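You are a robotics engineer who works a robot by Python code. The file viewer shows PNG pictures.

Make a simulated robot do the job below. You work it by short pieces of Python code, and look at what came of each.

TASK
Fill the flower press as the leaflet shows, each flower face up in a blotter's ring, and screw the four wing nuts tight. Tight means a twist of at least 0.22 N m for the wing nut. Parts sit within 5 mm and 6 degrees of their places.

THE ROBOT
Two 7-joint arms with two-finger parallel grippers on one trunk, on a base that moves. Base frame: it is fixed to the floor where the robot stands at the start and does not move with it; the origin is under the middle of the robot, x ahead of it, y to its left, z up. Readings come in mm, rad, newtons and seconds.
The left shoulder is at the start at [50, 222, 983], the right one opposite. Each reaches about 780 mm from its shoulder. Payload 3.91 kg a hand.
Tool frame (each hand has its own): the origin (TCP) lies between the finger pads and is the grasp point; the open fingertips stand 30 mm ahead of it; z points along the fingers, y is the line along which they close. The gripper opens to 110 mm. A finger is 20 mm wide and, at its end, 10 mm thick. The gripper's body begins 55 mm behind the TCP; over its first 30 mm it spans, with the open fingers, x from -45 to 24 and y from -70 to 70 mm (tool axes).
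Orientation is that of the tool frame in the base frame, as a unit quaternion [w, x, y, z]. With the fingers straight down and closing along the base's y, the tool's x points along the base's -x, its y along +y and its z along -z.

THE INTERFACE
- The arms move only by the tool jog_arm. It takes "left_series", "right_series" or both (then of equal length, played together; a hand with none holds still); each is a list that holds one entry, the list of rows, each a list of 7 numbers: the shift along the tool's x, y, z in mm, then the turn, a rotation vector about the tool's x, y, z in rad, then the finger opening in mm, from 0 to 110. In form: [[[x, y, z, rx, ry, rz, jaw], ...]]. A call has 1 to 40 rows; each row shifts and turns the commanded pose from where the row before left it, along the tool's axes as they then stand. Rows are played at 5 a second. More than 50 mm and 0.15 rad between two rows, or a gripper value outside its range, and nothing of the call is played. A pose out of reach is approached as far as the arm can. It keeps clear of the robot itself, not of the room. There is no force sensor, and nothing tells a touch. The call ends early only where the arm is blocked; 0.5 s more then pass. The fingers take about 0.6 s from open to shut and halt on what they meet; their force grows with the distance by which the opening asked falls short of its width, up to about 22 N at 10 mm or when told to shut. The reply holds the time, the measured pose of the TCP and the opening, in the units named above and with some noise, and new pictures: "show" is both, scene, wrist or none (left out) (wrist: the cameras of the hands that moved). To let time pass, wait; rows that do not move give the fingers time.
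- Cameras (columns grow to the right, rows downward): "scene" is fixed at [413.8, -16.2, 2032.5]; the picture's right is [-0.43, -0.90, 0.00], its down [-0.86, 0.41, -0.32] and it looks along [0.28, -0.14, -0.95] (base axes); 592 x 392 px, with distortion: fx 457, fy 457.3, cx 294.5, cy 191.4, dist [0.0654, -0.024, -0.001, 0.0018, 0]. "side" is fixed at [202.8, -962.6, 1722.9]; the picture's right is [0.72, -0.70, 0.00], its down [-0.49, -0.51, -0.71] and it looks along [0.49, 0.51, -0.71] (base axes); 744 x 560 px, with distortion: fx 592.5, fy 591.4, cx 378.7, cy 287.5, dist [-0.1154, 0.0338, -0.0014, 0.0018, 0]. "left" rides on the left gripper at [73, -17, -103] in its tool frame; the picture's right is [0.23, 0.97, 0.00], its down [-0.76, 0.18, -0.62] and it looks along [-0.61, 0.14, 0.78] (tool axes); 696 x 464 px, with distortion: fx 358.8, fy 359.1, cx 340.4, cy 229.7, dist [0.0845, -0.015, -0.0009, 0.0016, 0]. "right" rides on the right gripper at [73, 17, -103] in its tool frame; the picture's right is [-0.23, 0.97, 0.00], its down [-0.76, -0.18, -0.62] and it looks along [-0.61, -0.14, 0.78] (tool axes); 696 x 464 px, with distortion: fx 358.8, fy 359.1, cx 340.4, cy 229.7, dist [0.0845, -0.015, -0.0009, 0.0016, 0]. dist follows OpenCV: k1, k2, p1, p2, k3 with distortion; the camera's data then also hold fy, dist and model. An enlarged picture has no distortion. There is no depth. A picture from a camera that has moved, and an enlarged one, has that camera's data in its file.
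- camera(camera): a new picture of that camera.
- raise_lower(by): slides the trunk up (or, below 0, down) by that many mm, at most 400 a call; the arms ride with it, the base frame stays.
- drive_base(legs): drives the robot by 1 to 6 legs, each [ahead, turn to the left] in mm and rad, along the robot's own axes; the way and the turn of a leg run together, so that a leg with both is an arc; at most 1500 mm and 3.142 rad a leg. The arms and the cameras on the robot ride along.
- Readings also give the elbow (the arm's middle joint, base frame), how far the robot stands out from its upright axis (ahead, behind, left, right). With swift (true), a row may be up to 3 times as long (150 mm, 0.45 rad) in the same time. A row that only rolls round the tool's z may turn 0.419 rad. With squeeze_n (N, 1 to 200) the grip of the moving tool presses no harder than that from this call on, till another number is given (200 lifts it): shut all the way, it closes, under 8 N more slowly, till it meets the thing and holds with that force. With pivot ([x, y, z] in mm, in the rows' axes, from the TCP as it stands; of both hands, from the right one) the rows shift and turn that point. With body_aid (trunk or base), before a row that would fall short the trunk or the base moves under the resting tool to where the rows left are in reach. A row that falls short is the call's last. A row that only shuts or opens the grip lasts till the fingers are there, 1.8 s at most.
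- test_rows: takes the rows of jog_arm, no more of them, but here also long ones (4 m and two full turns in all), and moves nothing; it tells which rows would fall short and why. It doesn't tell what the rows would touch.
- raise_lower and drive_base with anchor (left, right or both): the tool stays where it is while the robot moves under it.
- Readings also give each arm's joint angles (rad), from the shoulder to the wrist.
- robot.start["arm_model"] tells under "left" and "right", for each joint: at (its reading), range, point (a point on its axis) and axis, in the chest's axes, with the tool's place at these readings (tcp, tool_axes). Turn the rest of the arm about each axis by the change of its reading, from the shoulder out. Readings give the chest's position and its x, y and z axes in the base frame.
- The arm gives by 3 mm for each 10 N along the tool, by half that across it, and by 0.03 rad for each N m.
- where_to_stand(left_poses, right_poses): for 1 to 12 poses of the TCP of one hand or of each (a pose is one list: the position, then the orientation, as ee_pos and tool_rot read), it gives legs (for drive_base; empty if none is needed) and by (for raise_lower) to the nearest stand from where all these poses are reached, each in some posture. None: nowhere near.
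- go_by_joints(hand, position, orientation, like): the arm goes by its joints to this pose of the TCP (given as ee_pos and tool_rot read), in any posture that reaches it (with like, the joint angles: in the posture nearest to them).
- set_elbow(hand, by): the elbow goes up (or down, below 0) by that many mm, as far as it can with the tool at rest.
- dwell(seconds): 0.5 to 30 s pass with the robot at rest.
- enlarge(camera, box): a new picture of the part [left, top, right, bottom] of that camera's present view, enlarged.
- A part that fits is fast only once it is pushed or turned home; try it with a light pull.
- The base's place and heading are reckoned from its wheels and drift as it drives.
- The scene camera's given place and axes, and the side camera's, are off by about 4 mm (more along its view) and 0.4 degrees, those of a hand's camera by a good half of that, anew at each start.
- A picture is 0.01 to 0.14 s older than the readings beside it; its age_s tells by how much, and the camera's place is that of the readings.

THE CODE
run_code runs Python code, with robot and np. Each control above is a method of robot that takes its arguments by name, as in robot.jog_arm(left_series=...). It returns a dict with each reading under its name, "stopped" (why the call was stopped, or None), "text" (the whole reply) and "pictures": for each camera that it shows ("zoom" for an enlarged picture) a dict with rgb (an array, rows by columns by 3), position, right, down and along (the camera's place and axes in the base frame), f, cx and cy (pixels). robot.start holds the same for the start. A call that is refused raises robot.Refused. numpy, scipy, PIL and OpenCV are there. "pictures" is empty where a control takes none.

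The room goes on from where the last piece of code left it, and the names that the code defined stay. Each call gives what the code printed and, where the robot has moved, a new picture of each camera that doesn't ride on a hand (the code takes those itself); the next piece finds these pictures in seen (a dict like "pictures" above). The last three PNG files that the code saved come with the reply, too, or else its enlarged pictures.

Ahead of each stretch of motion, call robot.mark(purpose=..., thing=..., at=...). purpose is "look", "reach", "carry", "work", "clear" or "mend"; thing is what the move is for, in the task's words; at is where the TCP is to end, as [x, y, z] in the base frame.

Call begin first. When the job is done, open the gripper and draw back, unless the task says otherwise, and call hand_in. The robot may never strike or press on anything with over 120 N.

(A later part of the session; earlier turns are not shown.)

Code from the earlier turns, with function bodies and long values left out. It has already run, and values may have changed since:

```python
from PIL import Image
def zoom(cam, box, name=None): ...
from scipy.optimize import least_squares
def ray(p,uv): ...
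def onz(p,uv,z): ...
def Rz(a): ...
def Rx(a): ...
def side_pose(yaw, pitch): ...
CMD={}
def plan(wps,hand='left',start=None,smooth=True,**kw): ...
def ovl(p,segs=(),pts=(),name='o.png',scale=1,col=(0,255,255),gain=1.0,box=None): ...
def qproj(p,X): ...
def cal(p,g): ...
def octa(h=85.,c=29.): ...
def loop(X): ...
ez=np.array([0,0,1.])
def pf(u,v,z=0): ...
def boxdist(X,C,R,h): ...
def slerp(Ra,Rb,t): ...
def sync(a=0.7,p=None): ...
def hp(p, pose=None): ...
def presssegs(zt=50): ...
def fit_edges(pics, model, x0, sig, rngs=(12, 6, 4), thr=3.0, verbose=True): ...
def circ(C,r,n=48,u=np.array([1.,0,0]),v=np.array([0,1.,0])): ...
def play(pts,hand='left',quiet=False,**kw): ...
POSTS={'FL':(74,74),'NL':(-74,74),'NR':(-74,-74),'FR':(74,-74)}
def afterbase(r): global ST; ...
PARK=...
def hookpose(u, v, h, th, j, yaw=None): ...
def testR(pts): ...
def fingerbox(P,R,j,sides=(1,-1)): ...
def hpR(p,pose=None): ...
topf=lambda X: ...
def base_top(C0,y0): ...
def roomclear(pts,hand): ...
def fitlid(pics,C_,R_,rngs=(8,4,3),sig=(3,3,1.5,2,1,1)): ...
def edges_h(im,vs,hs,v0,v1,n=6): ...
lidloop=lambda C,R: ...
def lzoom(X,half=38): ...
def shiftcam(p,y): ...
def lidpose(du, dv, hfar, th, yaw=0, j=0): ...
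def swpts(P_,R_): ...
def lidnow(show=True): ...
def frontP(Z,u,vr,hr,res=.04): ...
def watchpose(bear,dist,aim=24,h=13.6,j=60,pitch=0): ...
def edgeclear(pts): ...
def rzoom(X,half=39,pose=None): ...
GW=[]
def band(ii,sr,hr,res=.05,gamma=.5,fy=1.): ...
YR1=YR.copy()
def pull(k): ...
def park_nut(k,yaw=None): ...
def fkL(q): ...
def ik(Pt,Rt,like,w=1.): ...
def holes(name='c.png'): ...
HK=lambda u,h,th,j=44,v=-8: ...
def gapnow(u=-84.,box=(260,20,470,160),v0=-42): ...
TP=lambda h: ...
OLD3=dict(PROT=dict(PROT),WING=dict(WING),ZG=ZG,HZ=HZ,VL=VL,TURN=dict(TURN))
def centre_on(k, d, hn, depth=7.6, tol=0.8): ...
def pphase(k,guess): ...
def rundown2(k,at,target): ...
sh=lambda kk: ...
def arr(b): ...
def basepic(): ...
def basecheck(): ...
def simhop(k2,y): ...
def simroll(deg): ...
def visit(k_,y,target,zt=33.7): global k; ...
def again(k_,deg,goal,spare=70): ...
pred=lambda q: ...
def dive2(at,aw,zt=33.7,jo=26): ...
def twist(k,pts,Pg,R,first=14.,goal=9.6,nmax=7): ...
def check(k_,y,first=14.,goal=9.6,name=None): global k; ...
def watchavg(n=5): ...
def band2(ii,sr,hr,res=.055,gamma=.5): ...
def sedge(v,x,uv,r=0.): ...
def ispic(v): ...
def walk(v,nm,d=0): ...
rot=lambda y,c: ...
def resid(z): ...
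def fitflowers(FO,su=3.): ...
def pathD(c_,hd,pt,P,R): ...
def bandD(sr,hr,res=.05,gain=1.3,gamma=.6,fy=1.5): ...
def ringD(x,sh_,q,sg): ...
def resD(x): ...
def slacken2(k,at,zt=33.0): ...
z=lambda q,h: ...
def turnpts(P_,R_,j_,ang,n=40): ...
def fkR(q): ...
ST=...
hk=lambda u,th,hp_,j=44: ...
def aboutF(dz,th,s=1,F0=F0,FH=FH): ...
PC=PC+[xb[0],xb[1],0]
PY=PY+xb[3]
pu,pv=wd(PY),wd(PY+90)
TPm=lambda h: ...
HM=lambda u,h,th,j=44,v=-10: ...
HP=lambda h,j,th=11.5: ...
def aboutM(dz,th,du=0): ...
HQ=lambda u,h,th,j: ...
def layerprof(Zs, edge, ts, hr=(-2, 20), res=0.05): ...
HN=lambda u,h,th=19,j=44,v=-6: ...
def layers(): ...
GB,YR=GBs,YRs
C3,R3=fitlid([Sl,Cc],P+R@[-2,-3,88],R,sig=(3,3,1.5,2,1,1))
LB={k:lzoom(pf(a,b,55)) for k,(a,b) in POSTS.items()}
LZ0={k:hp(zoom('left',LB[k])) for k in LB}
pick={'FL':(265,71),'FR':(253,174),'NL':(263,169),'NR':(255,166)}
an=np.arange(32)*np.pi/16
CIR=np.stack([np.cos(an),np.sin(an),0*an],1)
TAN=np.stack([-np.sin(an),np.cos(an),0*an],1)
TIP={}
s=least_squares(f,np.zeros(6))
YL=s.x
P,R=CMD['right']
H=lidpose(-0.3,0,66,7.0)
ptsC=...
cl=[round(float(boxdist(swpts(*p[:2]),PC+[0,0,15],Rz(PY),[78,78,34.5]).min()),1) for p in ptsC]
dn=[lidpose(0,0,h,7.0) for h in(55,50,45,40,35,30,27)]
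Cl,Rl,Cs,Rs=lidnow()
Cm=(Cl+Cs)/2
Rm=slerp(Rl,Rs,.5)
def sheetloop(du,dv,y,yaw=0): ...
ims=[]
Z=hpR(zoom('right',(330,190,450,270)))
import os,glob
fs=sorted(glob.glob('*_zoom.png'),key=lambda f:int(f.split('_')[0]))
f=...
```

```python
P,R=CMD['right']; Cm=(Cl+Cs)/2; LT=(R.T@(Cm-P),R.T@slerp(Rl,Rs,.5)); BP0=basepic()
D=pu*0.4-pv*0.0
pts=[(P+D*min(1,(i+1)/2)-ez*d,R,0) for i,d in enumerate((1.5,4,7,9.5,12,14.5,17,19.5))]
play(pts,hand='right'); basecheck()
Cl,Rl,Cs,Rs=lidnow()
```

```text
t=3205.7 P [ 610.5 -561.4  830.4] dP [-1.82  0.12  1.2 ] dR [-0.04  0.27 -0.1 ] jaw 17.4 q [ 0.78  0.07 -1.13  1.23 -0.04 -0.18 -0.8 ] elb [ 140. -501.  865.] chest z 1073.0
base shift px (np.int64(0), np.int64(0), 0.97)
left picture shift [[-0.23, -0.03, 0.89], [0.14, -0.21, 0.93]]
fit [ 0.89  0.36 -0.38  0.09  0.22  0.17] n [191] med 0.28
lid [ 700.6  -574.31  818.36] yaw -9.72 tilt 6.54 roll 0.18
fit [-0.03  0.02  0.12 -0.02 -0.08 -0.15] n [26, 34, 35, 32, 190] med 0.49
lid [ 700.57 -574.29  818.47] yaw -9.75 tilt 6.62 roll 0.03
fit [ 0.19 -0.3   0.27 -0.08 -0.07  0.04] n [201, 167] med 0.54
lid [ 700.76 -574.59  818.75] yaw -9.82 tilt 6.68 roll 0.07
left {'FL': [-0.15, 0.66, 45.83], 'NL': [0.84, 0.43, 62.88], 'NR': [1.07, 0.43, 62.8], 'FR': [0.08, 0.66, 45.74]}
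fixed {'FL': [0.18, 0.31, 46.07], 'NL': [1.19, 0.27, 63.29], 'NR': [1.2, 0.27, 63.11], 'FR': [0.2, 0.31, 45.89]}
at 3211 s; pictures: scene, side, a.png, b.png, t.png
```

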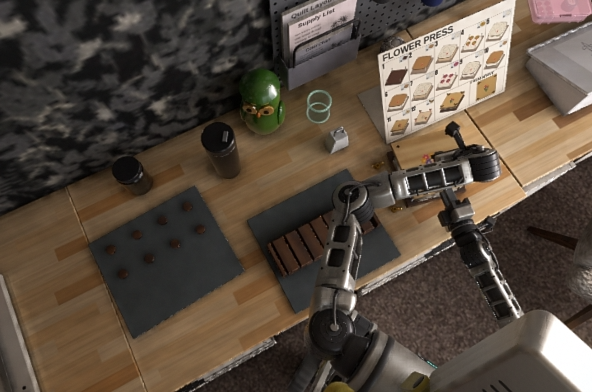

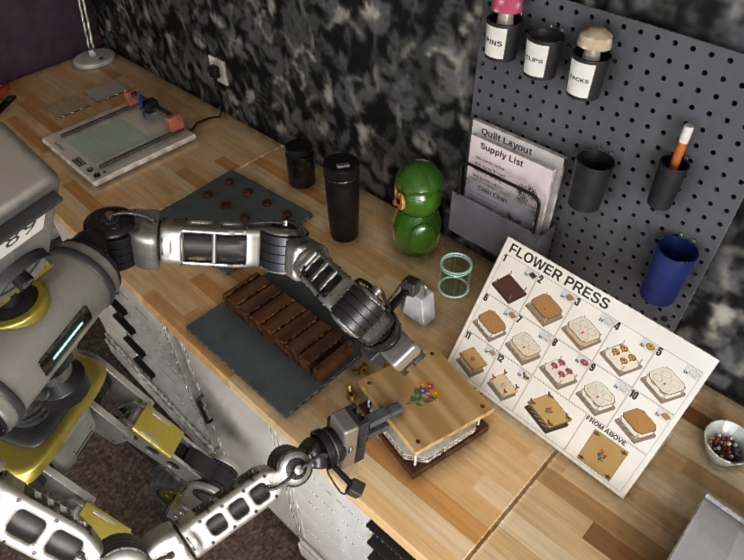

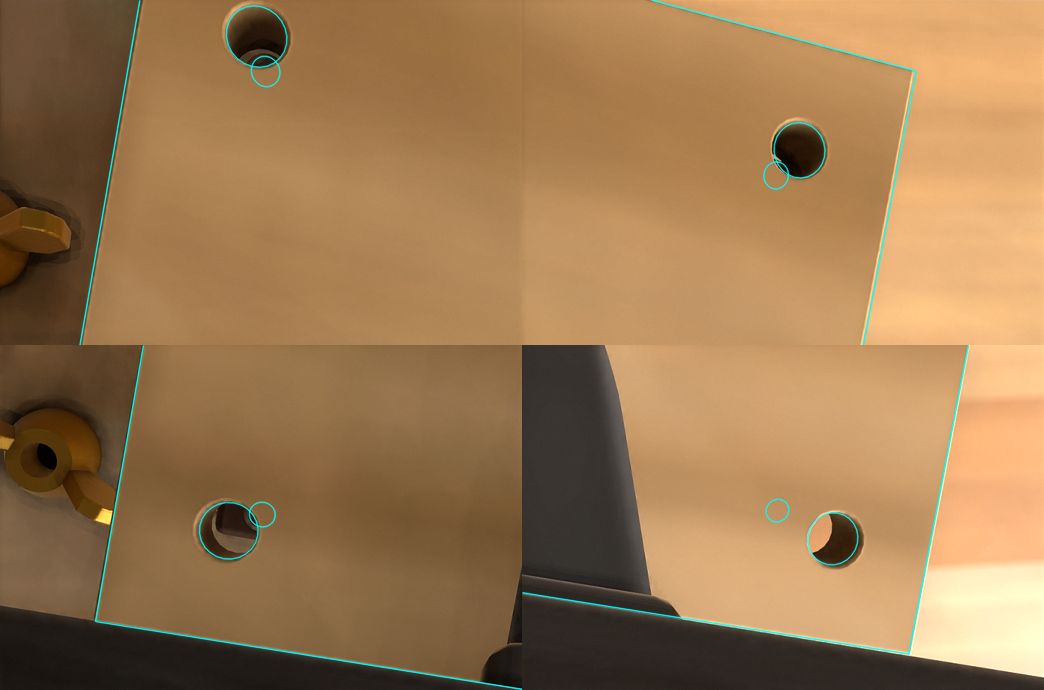

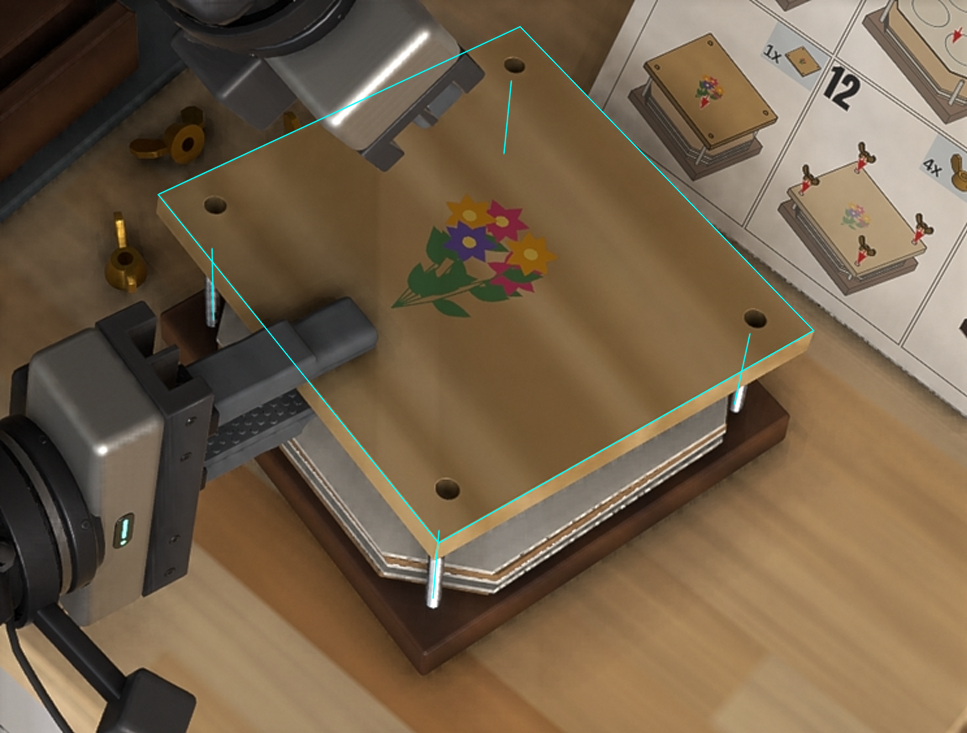

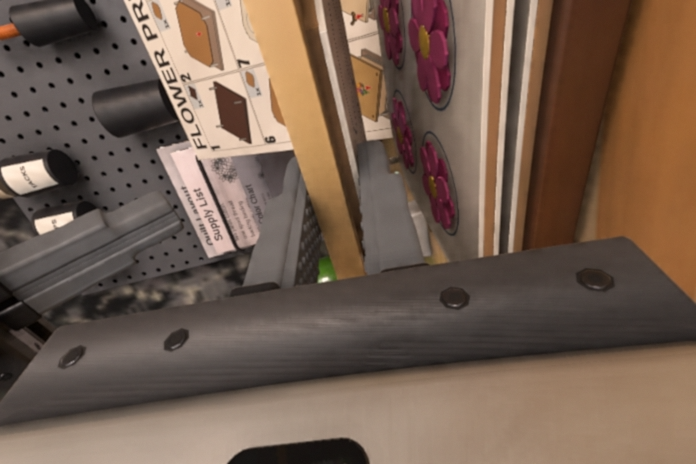

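```python
P,R=CMD['right']
D=-pu*0.9-pv*0.4
pts=[(P+D*min(1,(i+1)/3)-ez*d,R,0) for i,d in enumerate((1.2,3.2,5.6,8,10.4,12.6,14.6,16.2))]; print(edgeclear([(p[0],p[1],17) for p in pts]))
play(pts,hand='right'); basecheck()
Cl,Rl,Cs,Rs=lidnow()
Z=hpR(zoom('right',(300,0,600,200)))
im,vs,hs=frontP(Z,-84.5,(-66,0),(-4,30))
for v0 in(-50,-35): print(v0,edges_h(im,vs,hs,v0,v0+6,10))
P,R=CMD['right']; ovl(Z,fingerbox(P,R,17.5),name='c.png',scale=1.3,gain=1.4)
print('pad tip by CMD',topf(P+R@[0,8.75,30]),'pitch',np.degrees(np.arcsin(-R[2,2])))
print('blotter underside at pad tip by the lid fit',topf(Cs+Rs@[0,12,-60.4]),topf(Cl+Rl@[0,12,-60.4]))
```

```text
[24.9, 22.9, 20.5, 18.1, 15.7, 13.5, 11.5, 9.9]
t=3214.4 P [ 611.1 -562.7  813.3] dP [-0.26 -0.94  0.3 ] dR [-0.04  0.27 -0.1 ] jaw 17.4 q [ 0.75  0.05 -1.11  1.19 -0.08 -0.13 -0.81] elb [ 140. -490.  860.] chest z 1073.0
base shift px (np.int64(0), np.int64(0), 0.96)
left picture shift [[-0.2, -0.09, 0.93], [0.06, 0.04, 0.99]]
fit [ 0.92  0.21 -0.89  0.17 -0.05  0.36] n [193] med 0.5
lid [ 699.67 -574.71  801.64] yaw -9.65 tilt 6.82 roll 0.37
fit [ 0.05 -0.03 -0.01  0.03  0.02 -0.09] n [21, 36, 28, 34, 186] med 0.52
lid [ 699.72 -574.74  801.63] yaw -9.62 tilt 6.8 roll 0.27
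fit [ 0.04 -0.58  0.37 -0.15  0.19 -0.1 ] n [179, 173] med 0.61
lid [ 699.76 -575.31  802.  ] yaw -9.77 tilt 6.61 roll 0.18
left {'FL': [-1.08, 0.26, 29.07], 'NL': [-0.03, -0.29, 46.59], 'NR': [0.44, -0.29, 45.88], 'FR': [-0.6, 0.26, 28.36]}
fixed {'FL': [-0.72, -0.5, 29.55], 'NL': [0.27, -0.67, 46.59], 'NR': [0.39, -0.67, 46.13], 'FR': [-0.6, -0.5, 29.09]}
-50 [(27.32, 15.5), (26.6, 8.6), (25.32, 10.7), (20.24, 17.3), (18.28, 14.9), (14.68, 25.8), (12.6, 36.5), (8.68, 13.1), (6.8, 17.1), (2.84, 22.3)]
-35 [(29.72, 6.5), (28.84, 10.1), (26.48, 5.0), (20.32, 17.0), (18.36, 12.2), (14.68, 23.4), (12.56, 28.5), (8.68, 14.8), (6.8, 15.1), (2.88, 18.7)]
pad tip by CMD [-60.11  -2.36  42.61] pitch 6.699999999999994
blotter underside at pad tip by the lid fit [-60.85  -0.64  38.83] [-61.    -0.21  38.67]
at 3220 s; pictures: scene, side, b.png, t.png, c.png
```

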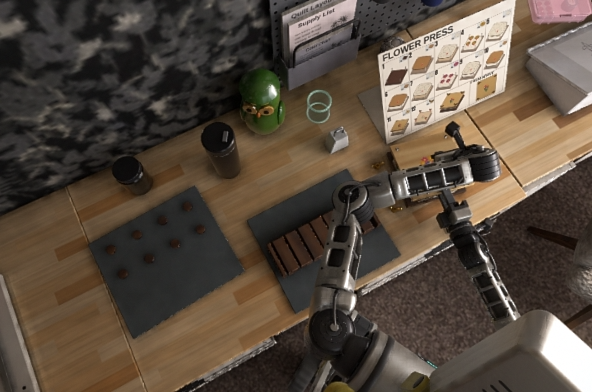

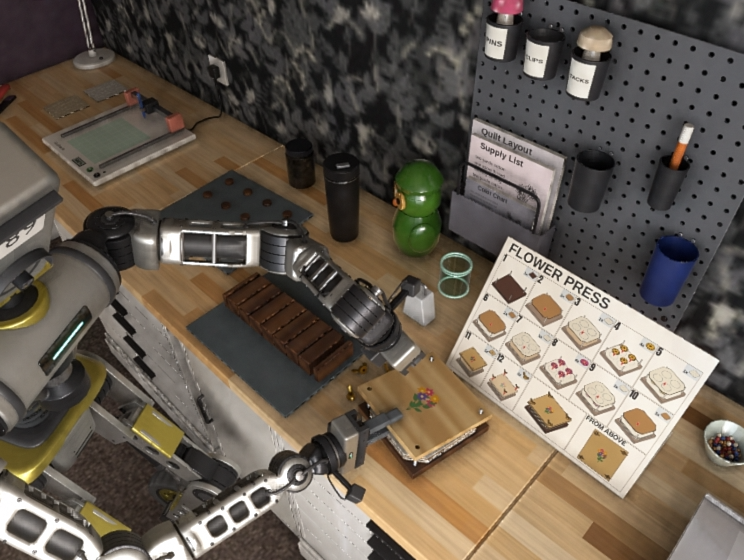

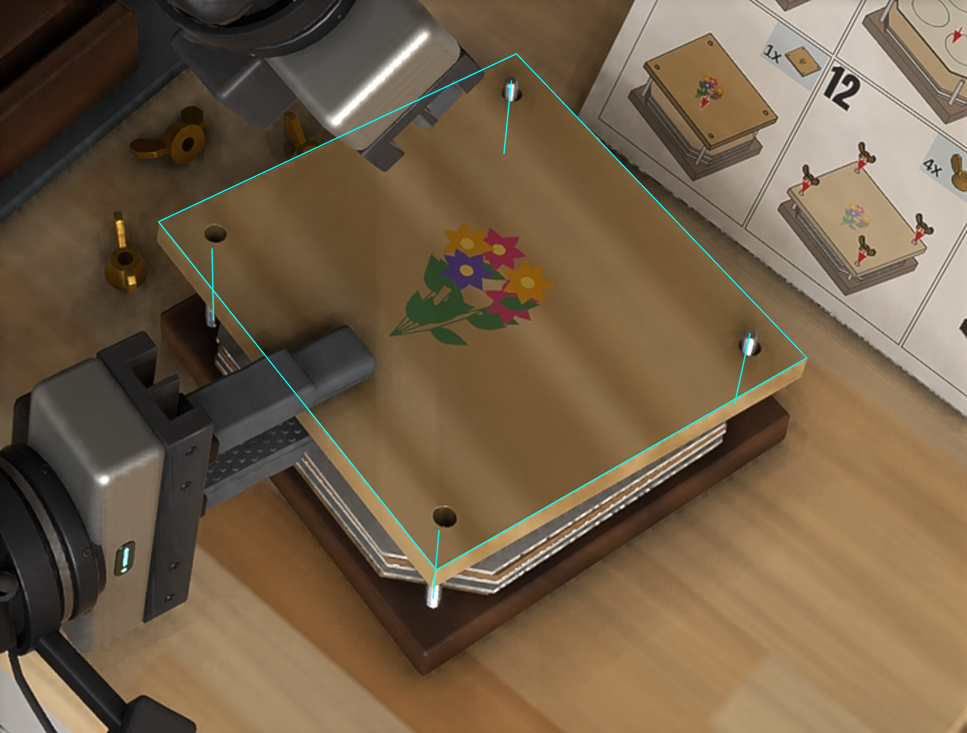

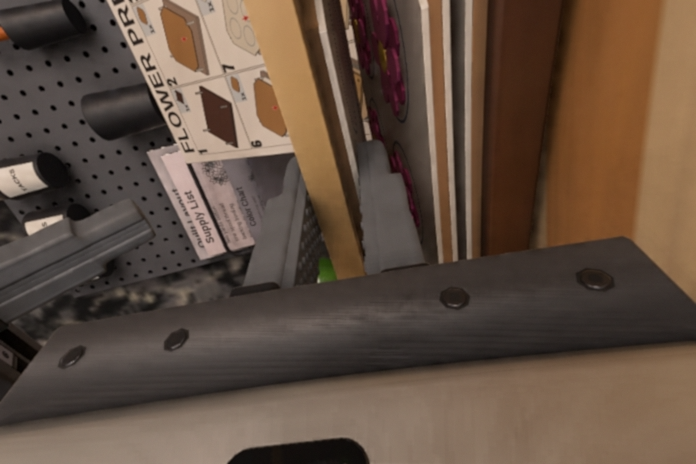

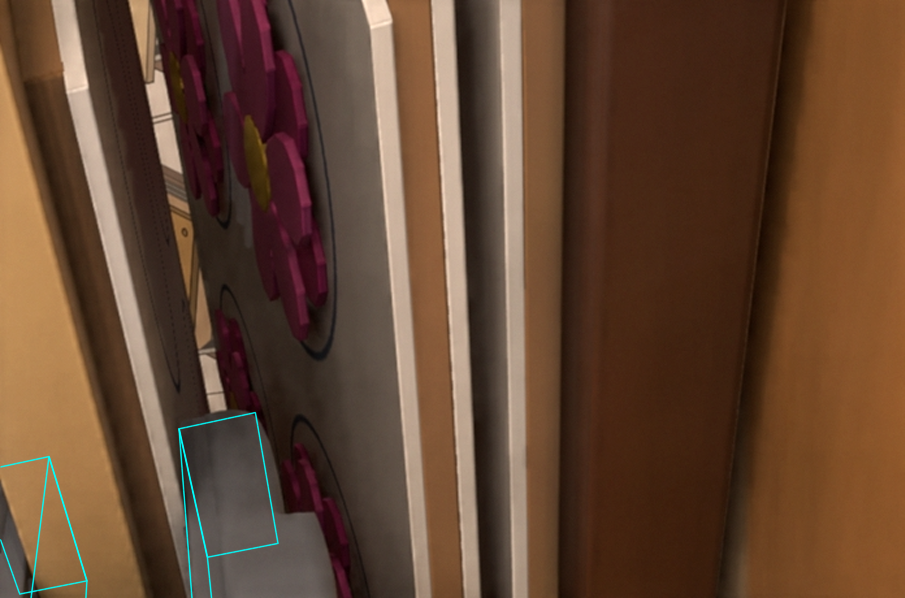

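```python
P,R=CMD['right']; CMD['right']=(P-ez*2.8,R); P,R=CMD['right']; t0=topf(P+R@[0,8.55,30]); yw=np.degrees(np.arctan2(R[1,2],R[0,2])); print(t0,yw)
HP=lambda u,h,th,j:hookpose(u,t0[1],h,th,j,yaw=yw)
A=[HP(t0[0]-.05,39.3,6.7,17.1)[:2]+(0,),HP(t0[0]-.1,38.4,6.8,17.1)[:2]+(0,),HP(t0[0]-.1,37.6,6.9,17.1)[:2]+(14,),HP(t0[0]-.2,37.1,7.0,20),HP(t0[0]-.3,36.3,7.3,23),HP(t0[0]-.4,35.4,7.6,26),HP(t0[0]-.5,34.5,7.9,29),HP(t0[0]-.6,33.8,8.2,31),HP(t0[0]-1.4,33.4,8.5,31)]
B=[HP(u,h,th,31) for u,h,th in((-63.5,32.9,9),(-66.8,32.2,9.5),(-70.5,31.6,10),(-74.5,31,10.7),(-78,30.6,11.3),(-80.5,30.3,11.8))]
ec=edgeclear([(p[0],p[1],max(p[2],17)) for p in A+B]); print(testR(A+B),ec); assert min(ec)>2
robot.mark(purpose='mend',thing='lid',at=[float(v) for v in HP(-99,27,13,31)[0]])
play(A+B,hand='right'); basecheck()
Z=hpR(zoom('right',(260,0,560,200))); ovl(Z,fingerbox(*CMD['right'],31),name='b.png',scale=1.4,gain=1.4)
im,vs,hs=frontP(Z,-84.5,(-66,0),(-4,50))
for v0 in(-35,-20): print(v0,edges_h(im,vs,hs,v0,v0+6,14))
```

```text
[-60.09  -2.36  40.01] -9.838537091169174
every row is in reach [6.4, 5.6, 5.0, 6.1, 7.3, 8.3, 9.4, 10.2, 10.3, 10.6, 10.7, 10.9, 11.4, 12.0, 12.5]
t=3225.0 P [ 591.3 -558.3  813.7] dP [-2.51  0.42  3.89] dR [ 0.09 -0.28 -0.21] jaw 30.9 q [ 0.81  0.15 -1.21  1.32  0.02 -0.26 -0.78] elb [ 121. -516.  871.] chest z 1073.1
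base shift px (np.int64(0), np.int64(0), 0.96)
-35 [(37.44, 15.4), (33.8, 23.6), (31.52, 39.1), (27.28, 21.2), (26.28, 15.0), (24.76, 6.6), (22.84, 7.4), (16.8, 18.7), (14.84, 11.5), (11.2, 20.1), (9.08, 28.9), (5.24, 12.9), (3.32, 11.3), (-0.6, 18.7)]
-20 [(49.88, 41.0), (37.44, 15.1), (36.72, 2.9), (33.8, 20.9), (31.48, 40.8), (30.8, 8.8), (16.8, 16.0), (14.8, 10.1), (11.08, 18.8), (8.96, 25.0), (6.64, 2.6), (5.12, 11.8), (3.2, 9.8), (-0.68, 17.1)]
at 3225 s; pictures: scene, side, b.png
```

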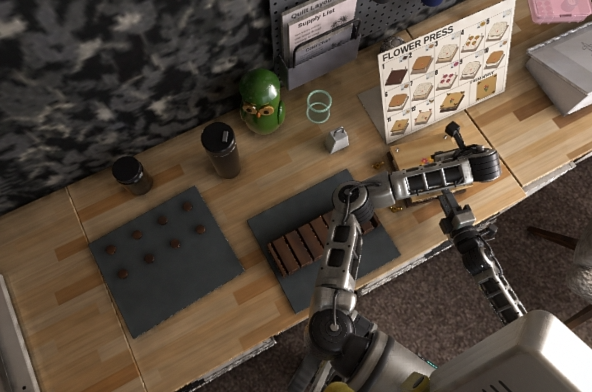

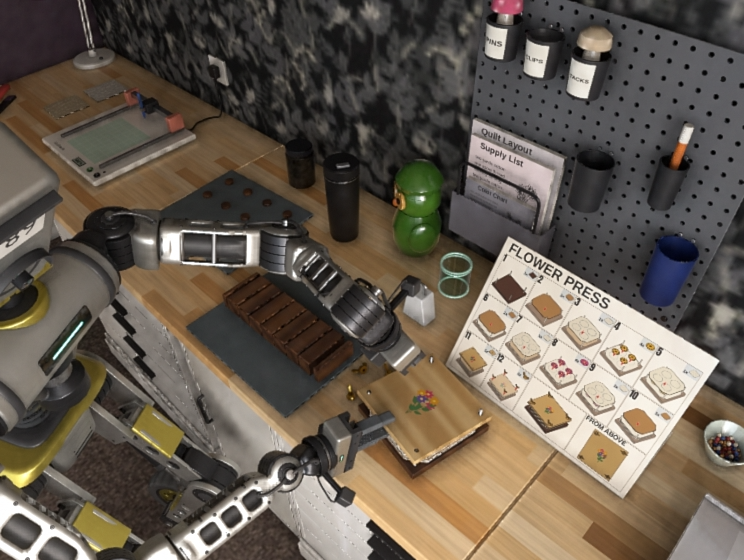

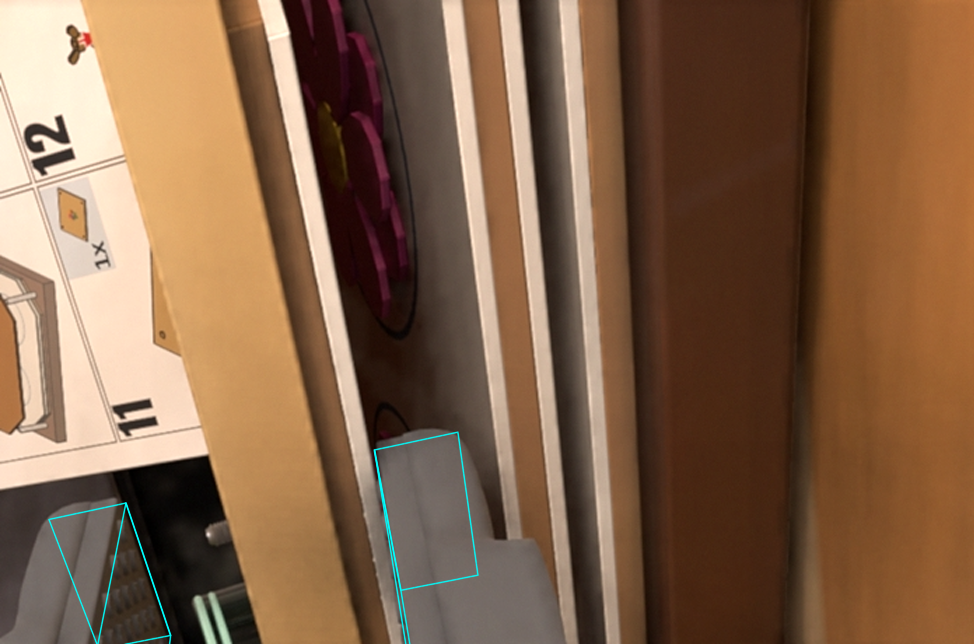

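```python
Cc_=[HP(u,h-.6,th,31) for u,h,th in((-82,29.6,12.3),(-83.6,29.1,12.8),(-85.2,28.9,13.2),(-86.6,28.8,13.5),(-87.8,28.7,13.6),(-89,28.3,13.6),(-90,27.6,13.6),(-91.2,27.0,13.6),(-93,26.8,13.5),(-96,26.8,13.3),(-99,27,13))]
play(Cc_,hand='right'); basecheck()
Z=hpR(zoom('right',(260,0,560,200))); ovl(Z,fingerbox(*CMD['right'],31),name='c.png',scale=1.4,gain=1.4)
im,vs,hs=frontP(Z,-84.5,(-66,0),(-4,50))
for v0 in(-35,-20): print(v0,edges_h(im,vs,hs,v0,v0+6,14))
LW=shiftcam(hp(zoom('left',(120,0,570,300))),YL); Ls=[shiftcam(hp(zoom('left',LB[k])),YL) for k in LB]
Cl,Rl=fitlid([LW],pf(0,0,33),side_pose(PY,0),rngs=(9,5),sig=(3,3,2,2,1,1)); Cl,Rl=fitlid(Ls+[LW],Cl,Rl,rngs=(7,4),sig=(2,2,2,1,1,1)); print(topf(Cl))
ovl(LW,lidloop(Cl,Rl)+[s for a,b in POSTS.values() for s in loop(circ(pf(a,b,49.5),2))],name='a.png',scale=1.3)
S=cal(zoom('side',[345,350,505,490]),'side'); ovl(S,presssegs(49.5),name='b.png',scale=1.3)
xb=fit_edges([S],base_top(PC,PY),[0,0,0,0],(3,3,.01,1.5),rngs=(6,4,3))
```

```text
t=3227.7 P [ 576.1 -555.1  811. ] dP [0.07 0.54 4.55] dR [-0.08 -0.36 -0.27] jaw 30.7 q [ 0.79  0.2  -1.23  1.4   0.03 -0.3  -0.77] elb [ 107. -519.  869.] chest z 1073.0
base shift px (np.int64(0), np.int64(0), 0.95)
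-35 [(42.88, 6.7), (42.52, 5.3), (42.08, 7.0), (41.72, 6.6), (23.56, 14.8), (20.4, 24.2), (18.08, 33.8), (15.32, 23.9), (13.24, 10.9), (9.72, 16.0), (7.56, 27.9), (3.72, 13.7), (1.76, 10.3), (-2.24, 18.3)]
-20 [(46.08, 9.2), (42.88, 5.8), (42.4, 6.4), (41.96, 4.9), (23.52, 15.3), (20.36, 20.6), (18.04, 32.2), (15.36, 22.0), (13.28, 9.5), (9.68, 15.3), (7.48, 25.1), (3.68, 11.5), (1.68, 9.1), (-2.24, 15.9)]
fit [-0.39 -0.25 -1.63  0.3  -0.03 -0.11] n [193] med 0.68
lid [ 698.95 -574.88  789.57] yaw -9.54 tilt 0.03 roll -0.11
fit [ 0.02 -0.37  0.25 -0.12 -0.1   0.25] n [28, 35, 31, 33, 172] med 0.74
lid [ 698.97 -575.25  789.82] yaw -9.66 tilt 0.13 roll 0.14
[-0.26 -0.67 31.62]
fit [-0.08  0.02 -0.    0.01] n [53] med 0.01
at 3228 s; pictures: scene, side, c.png, a.png, b.png
```

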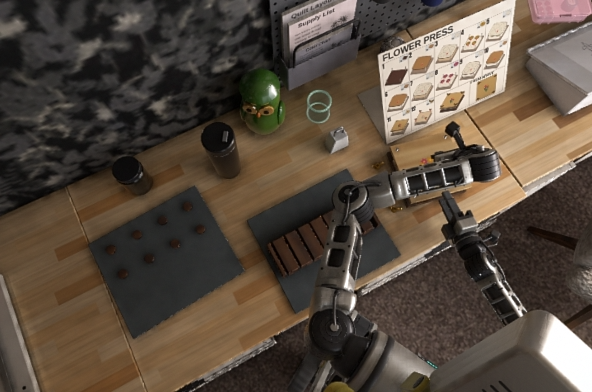

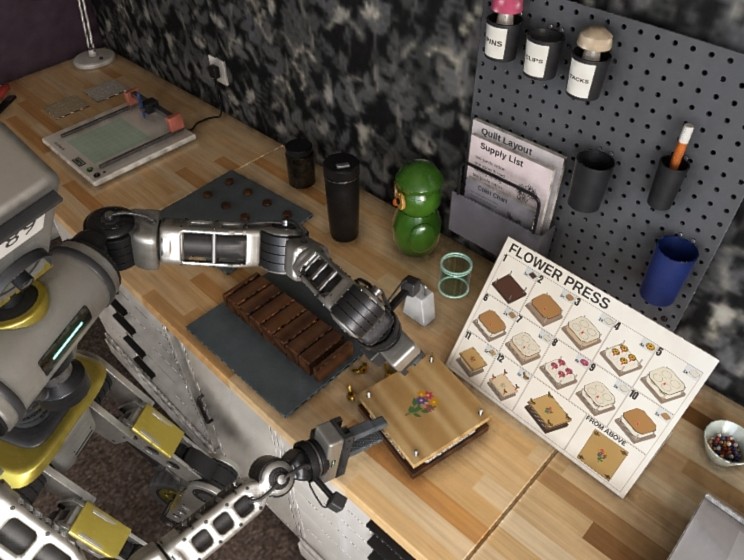

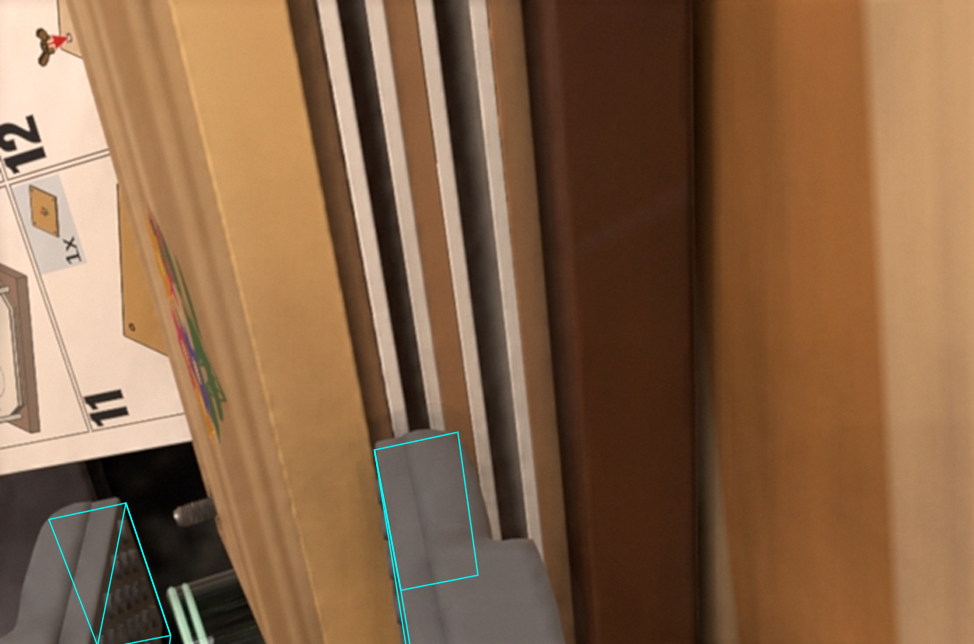

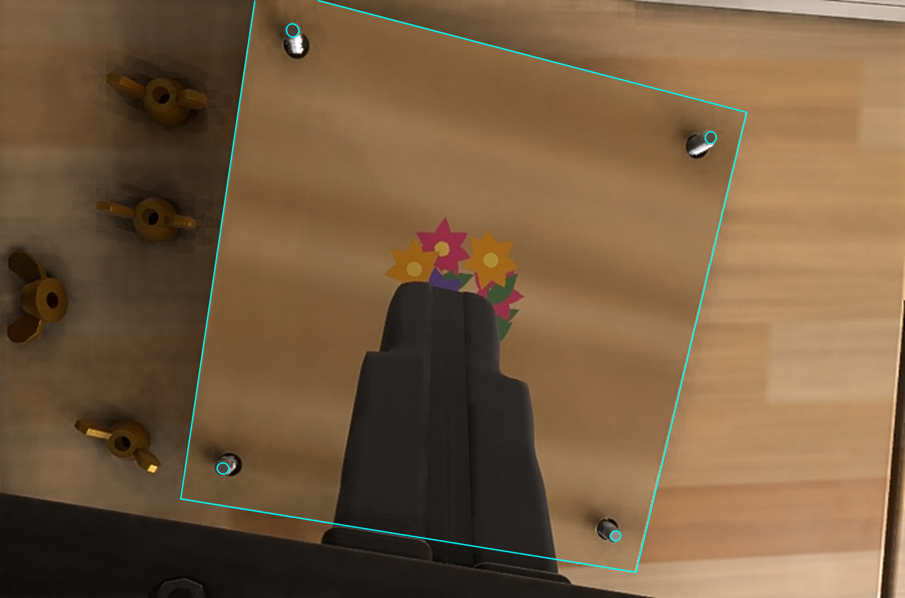

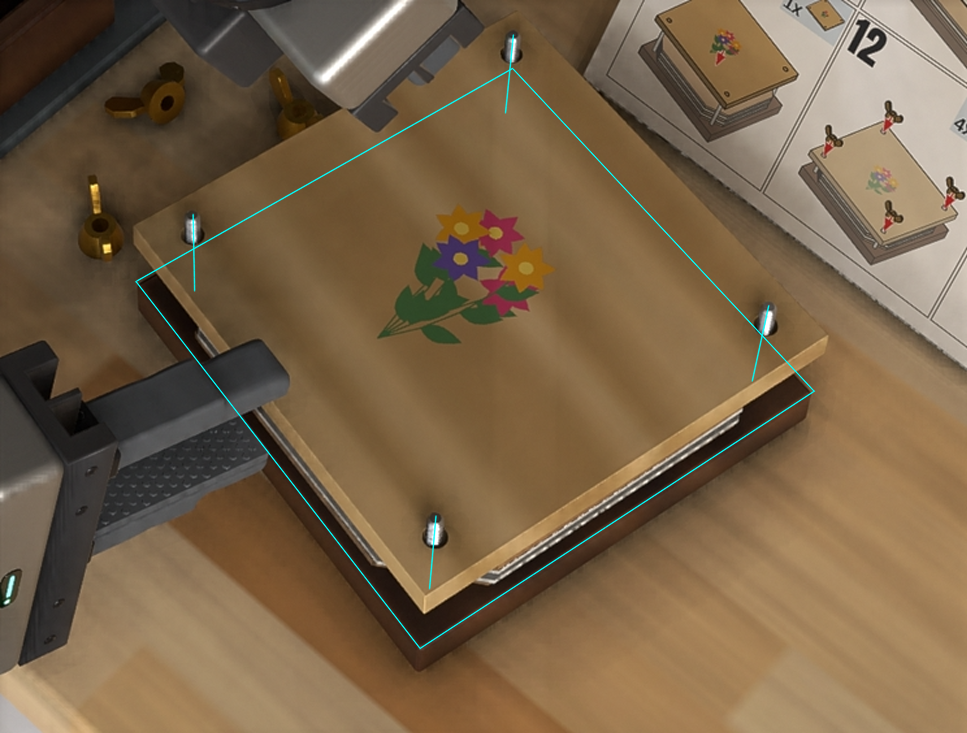

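```python
YRs=YR.copy()
try:
    Image.fromarray(band([38,39,40,41,42,43,44],(-25,35),(4,11),res=.055)).save('a.png')
    YR=YR1.copy()
    Image.fromarray(band([14,16,17,18,19,20,21,22,23,24,26],(-25,35),(2,8.5),res=.065)).save('b.png')
    Image.fromarray(band([28,29,30,31,32,33,34,35],(-30,40),(2,9.5),res=.065)).save('c.png')
finally: YR=YRs
print([(i,round(GW[i][0])) for i in range(12,19)])
for e_ in OLD3['VL']: print(e_[0],e_[1],round(e_[2]),e_[3],round(e_[4],2),round(e_[5],1))
```

```text
[(12, 1649), (13, 1723), (14, 1887), (15, 1887), (16, 1897), (17, 1900), (18, 1900)]
1896.7 NL 174 0.423 0.4 1.4
1907.8 NR 164 0.475 0.42 0.6
1916.8 FL 266 0.236 0.2 -1.5
1923.8 FR 237 0.974 0.9 2.7
1929.9 NL 167 0.995 0.91 -0.4
1935.7 NR 99 1.269 1.1 0.2
1942.8 FL 198 1.074 0.99 -0.9
1950.0 NL 116 1.15 1.06 3.6
1955.3 FR 89 1.43 1.31 4.0
1962.7 NR 23 1.427 1.31 1.8
1968.4 FL 156 1.163 1.11 -2.0
1979.0 NL 101 1.204 1.1 2.8
at 3228 s; pictures: a.png, b.png, c.png
```

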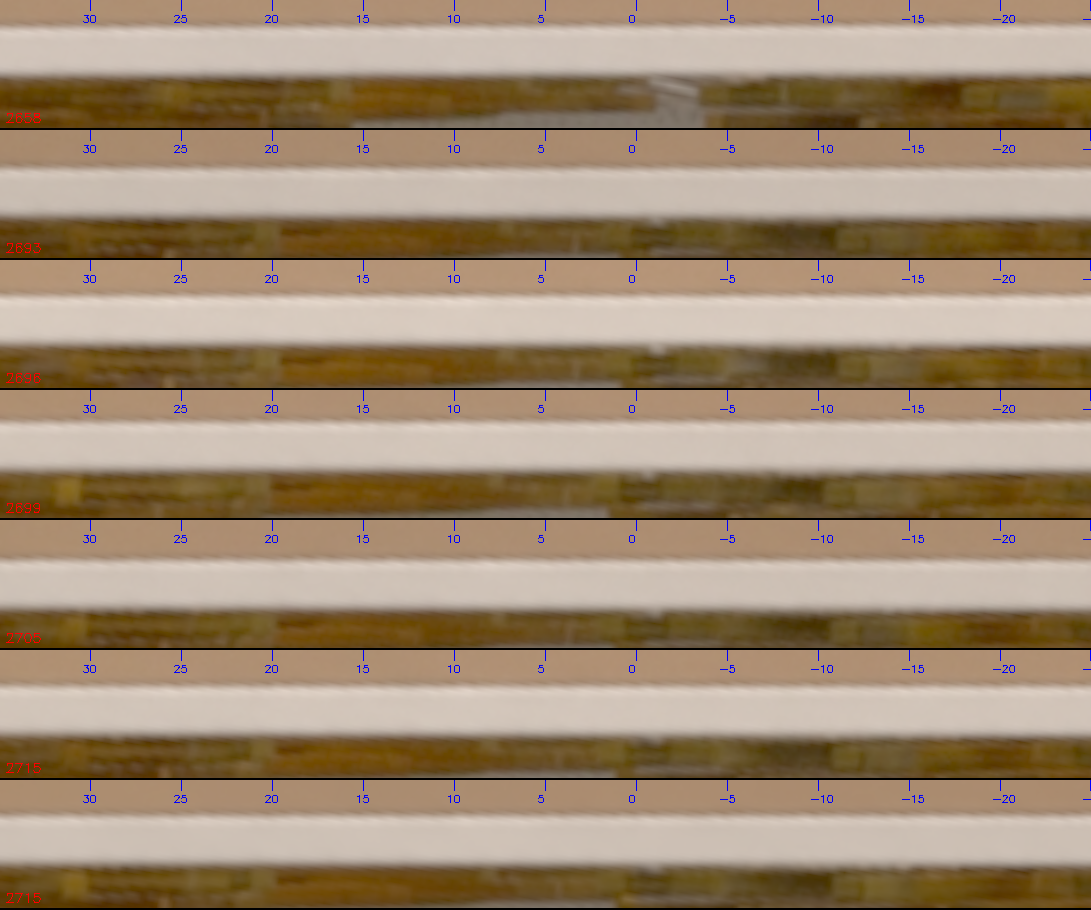

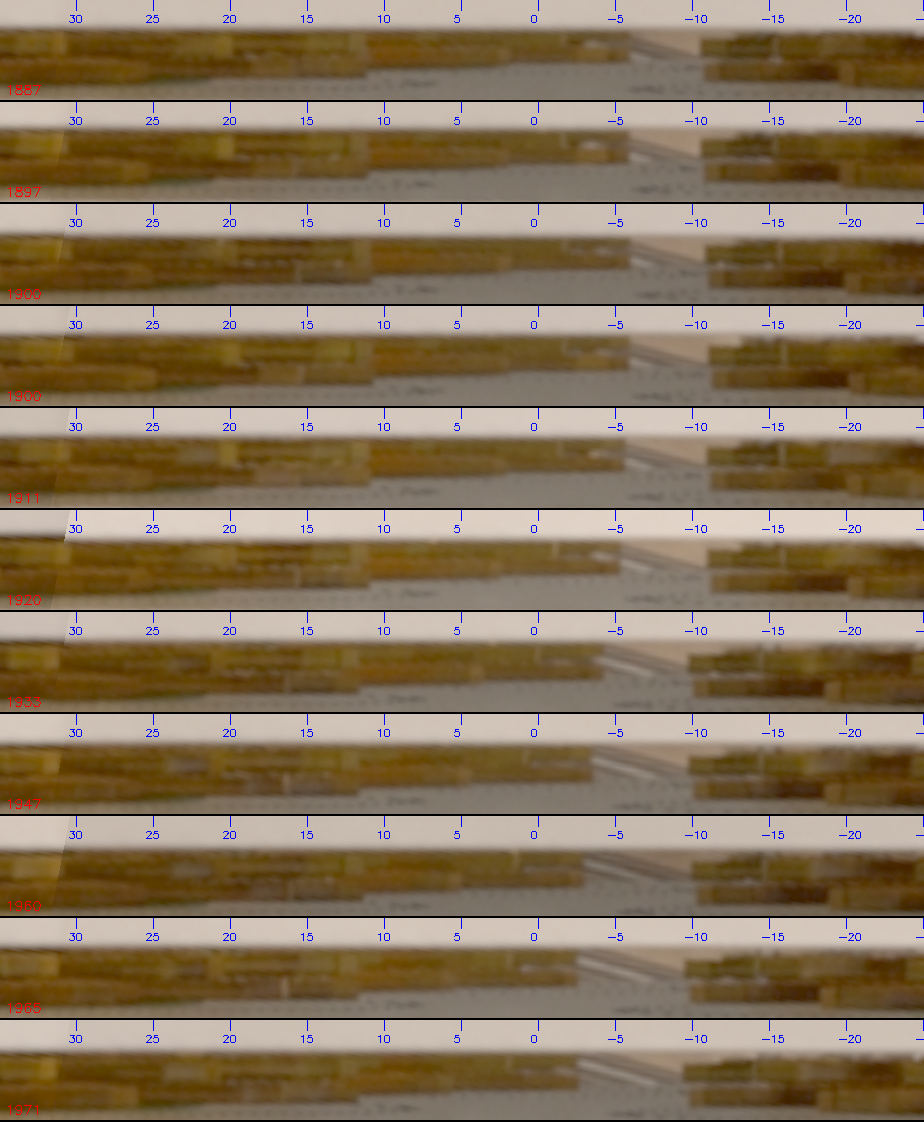

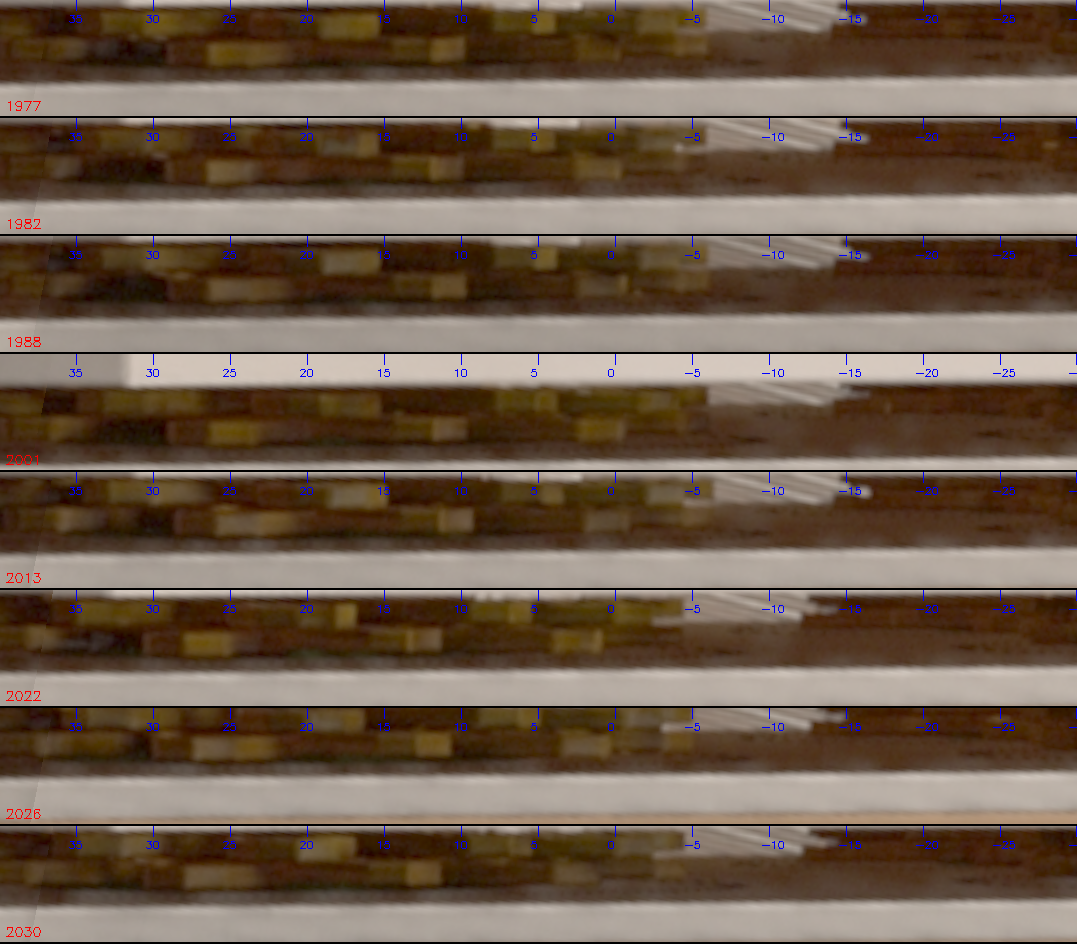

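```python
P,R=CMD['right']; CMD['right']=(P+ez*1.6,R); P,R=CMD['right']; WA=watchpose(-2,362,24,h=42,j=54)
pts=plan([(P-pu*18+ez*2,R,34),(P+(WA[0]-P)*.6-pu*6,slerp(R,WA[1],.55),46),WA],hand='right',v=30,acc=8); print(WA[0],len(pts),testR(pts),edgeclear(pts),[c[2] for c in roomclear(pts,'right')])
assert min(edgeclear(pts))>6 and 'every' in testR(pts)
print(PARK,ST['robot x, y, heading'])
robot.mark(purpose='mend',thing='wing nut',at=[781.,-455.,784.])
play(pts,hand='right'); PL=CMD['left'][0].copy()
r=robot.drive_base(legs=[[0,-0.762]],anchor='both'); afterbase(r); print(r['text'][:200]); print(r['right_joint angles'],r['left_elbow'],r['right_elbow'])
print(CMD['left'][0]-PL,CMD['right'][0]-WA[0])
for i in range(2): sync(0.7 if i==0 else .5)
Lf=hp(robot.camera(camera='left')['pictures']['left']); ovl(Lf,presssegs(49.5)[:4],name='c.png',scale=1.3)
LB={k:lzoom(pf(a,b,52)) for k,(a,b) in POSTS.items()}
LZ={k:hp(zoom('left',LB[k])) for k in LB}; ims=[]
for k in('FL','FR','NL','NR'):
    ovl(LZ[k],loop(circ(pf(*POSTS[k],49.5),2)),name='t.png',scale=.75,gain=1.3); ims.append(np.array(Image.open('t.png')))
IA=Image.fromarray(np.vstack([np.hstack(ims[:2]),np.hstack(ims[2:])]))
RB={k:rzoom(pf(*POSTS[k],58)) for k in POSTS}; print(RB)
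ims=[]; RZ={}
for k in('FL','FR','NL','NR'):
    RZ[k]=hpR(zoom('right',RB[k])); ovl(RZ[k],[(pf(*POSTS[k],38.5),pf(*POSTS[k],49.5))]+loop(circ(pf(*POSTS[k],49.5),3)),name='t.png',scale=.75,gain=1.3); ims.append(np.array(Image.open('t.png')))
Image.open('c.png').copy().save('c.png'); IA.save('b.png'); Image.fromarray(np.vstack([np.hstack(ims[:2]),np.hstack(ims[2:])])).save('a.png'); print(topf(RZ['NL']['position']))
```

```text
[ 462.14 -541.54  817.2 ] 7 every row is in reach [13.1, 14.0, 20.8, 35.9, 36.6, 39.4, 40.6] [15, 28, 49, 77, 97, 111, 118]
{'FR': array([ 735. , -450. ,  786.2]), 'FL': array([ 782. , -455. ,  784.3]), 'NL': array([ 688., -443.,  784.]), 'NR': array([ 641. , -435. ,  785.8])} [193.1, -155.3, -1.034]
t=3229.8 P [ 461.5 -540.8  819.5] dP [-0.64  0.74  2.3 ] dR [-0.01 -0.29 -0.2 ] jaw 54.1 q [ 0.12  0.21 -0.74  1.82 -0.6  -0.28 -0.75] elb [  16. -380.  781.] chest z 1073.0
None 3236.8 [193.3, -151.9, -1.786] [194.4, -156.3, 1073.1] [674.0, -548.2, 948.5] [463.9, -539.5, 818.8] [1.037, 1.84, -0.995, 2.063, 1.216, -1.707, -1.295] 0.0
time_s: 3236.8
left_ee_pos: [674.0, -548.2, 948.5]
left_tool_rot: [0.024, 0.962, -0.083, 0.257]
left_opening: 0.0
left_joint angles: [1.037, 1.84, -0.995, 2.063, 1.216, -1.707, -1.295]
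left_elbow: [69
[0.536, -0.293, -1.347, 1.169, -0.401, 0.0, -0.709] [696.3, -266.4, 1113.5] [36.7, -320.6, 835.6]
[1.11 1.99 0.5 ] [1.76 2.04 1.6 ]
sync [-0.06 -0.58 -0.26] [-0.01  0.03  0.02]
sync [-0.02 -0.18 -0.07] [-0.    0.01  0.01]
{'FL': (315, 146, 432, 224), 'NL': (318, 193, 435, 271), 'NR': (280, 0, 397, 78), 'FR': (290, 13, 407, 91)}
[-357.14  -47.04   42.9 ]
at 3237 s; pictures: scene, side, c.png, b.png, a.png
```

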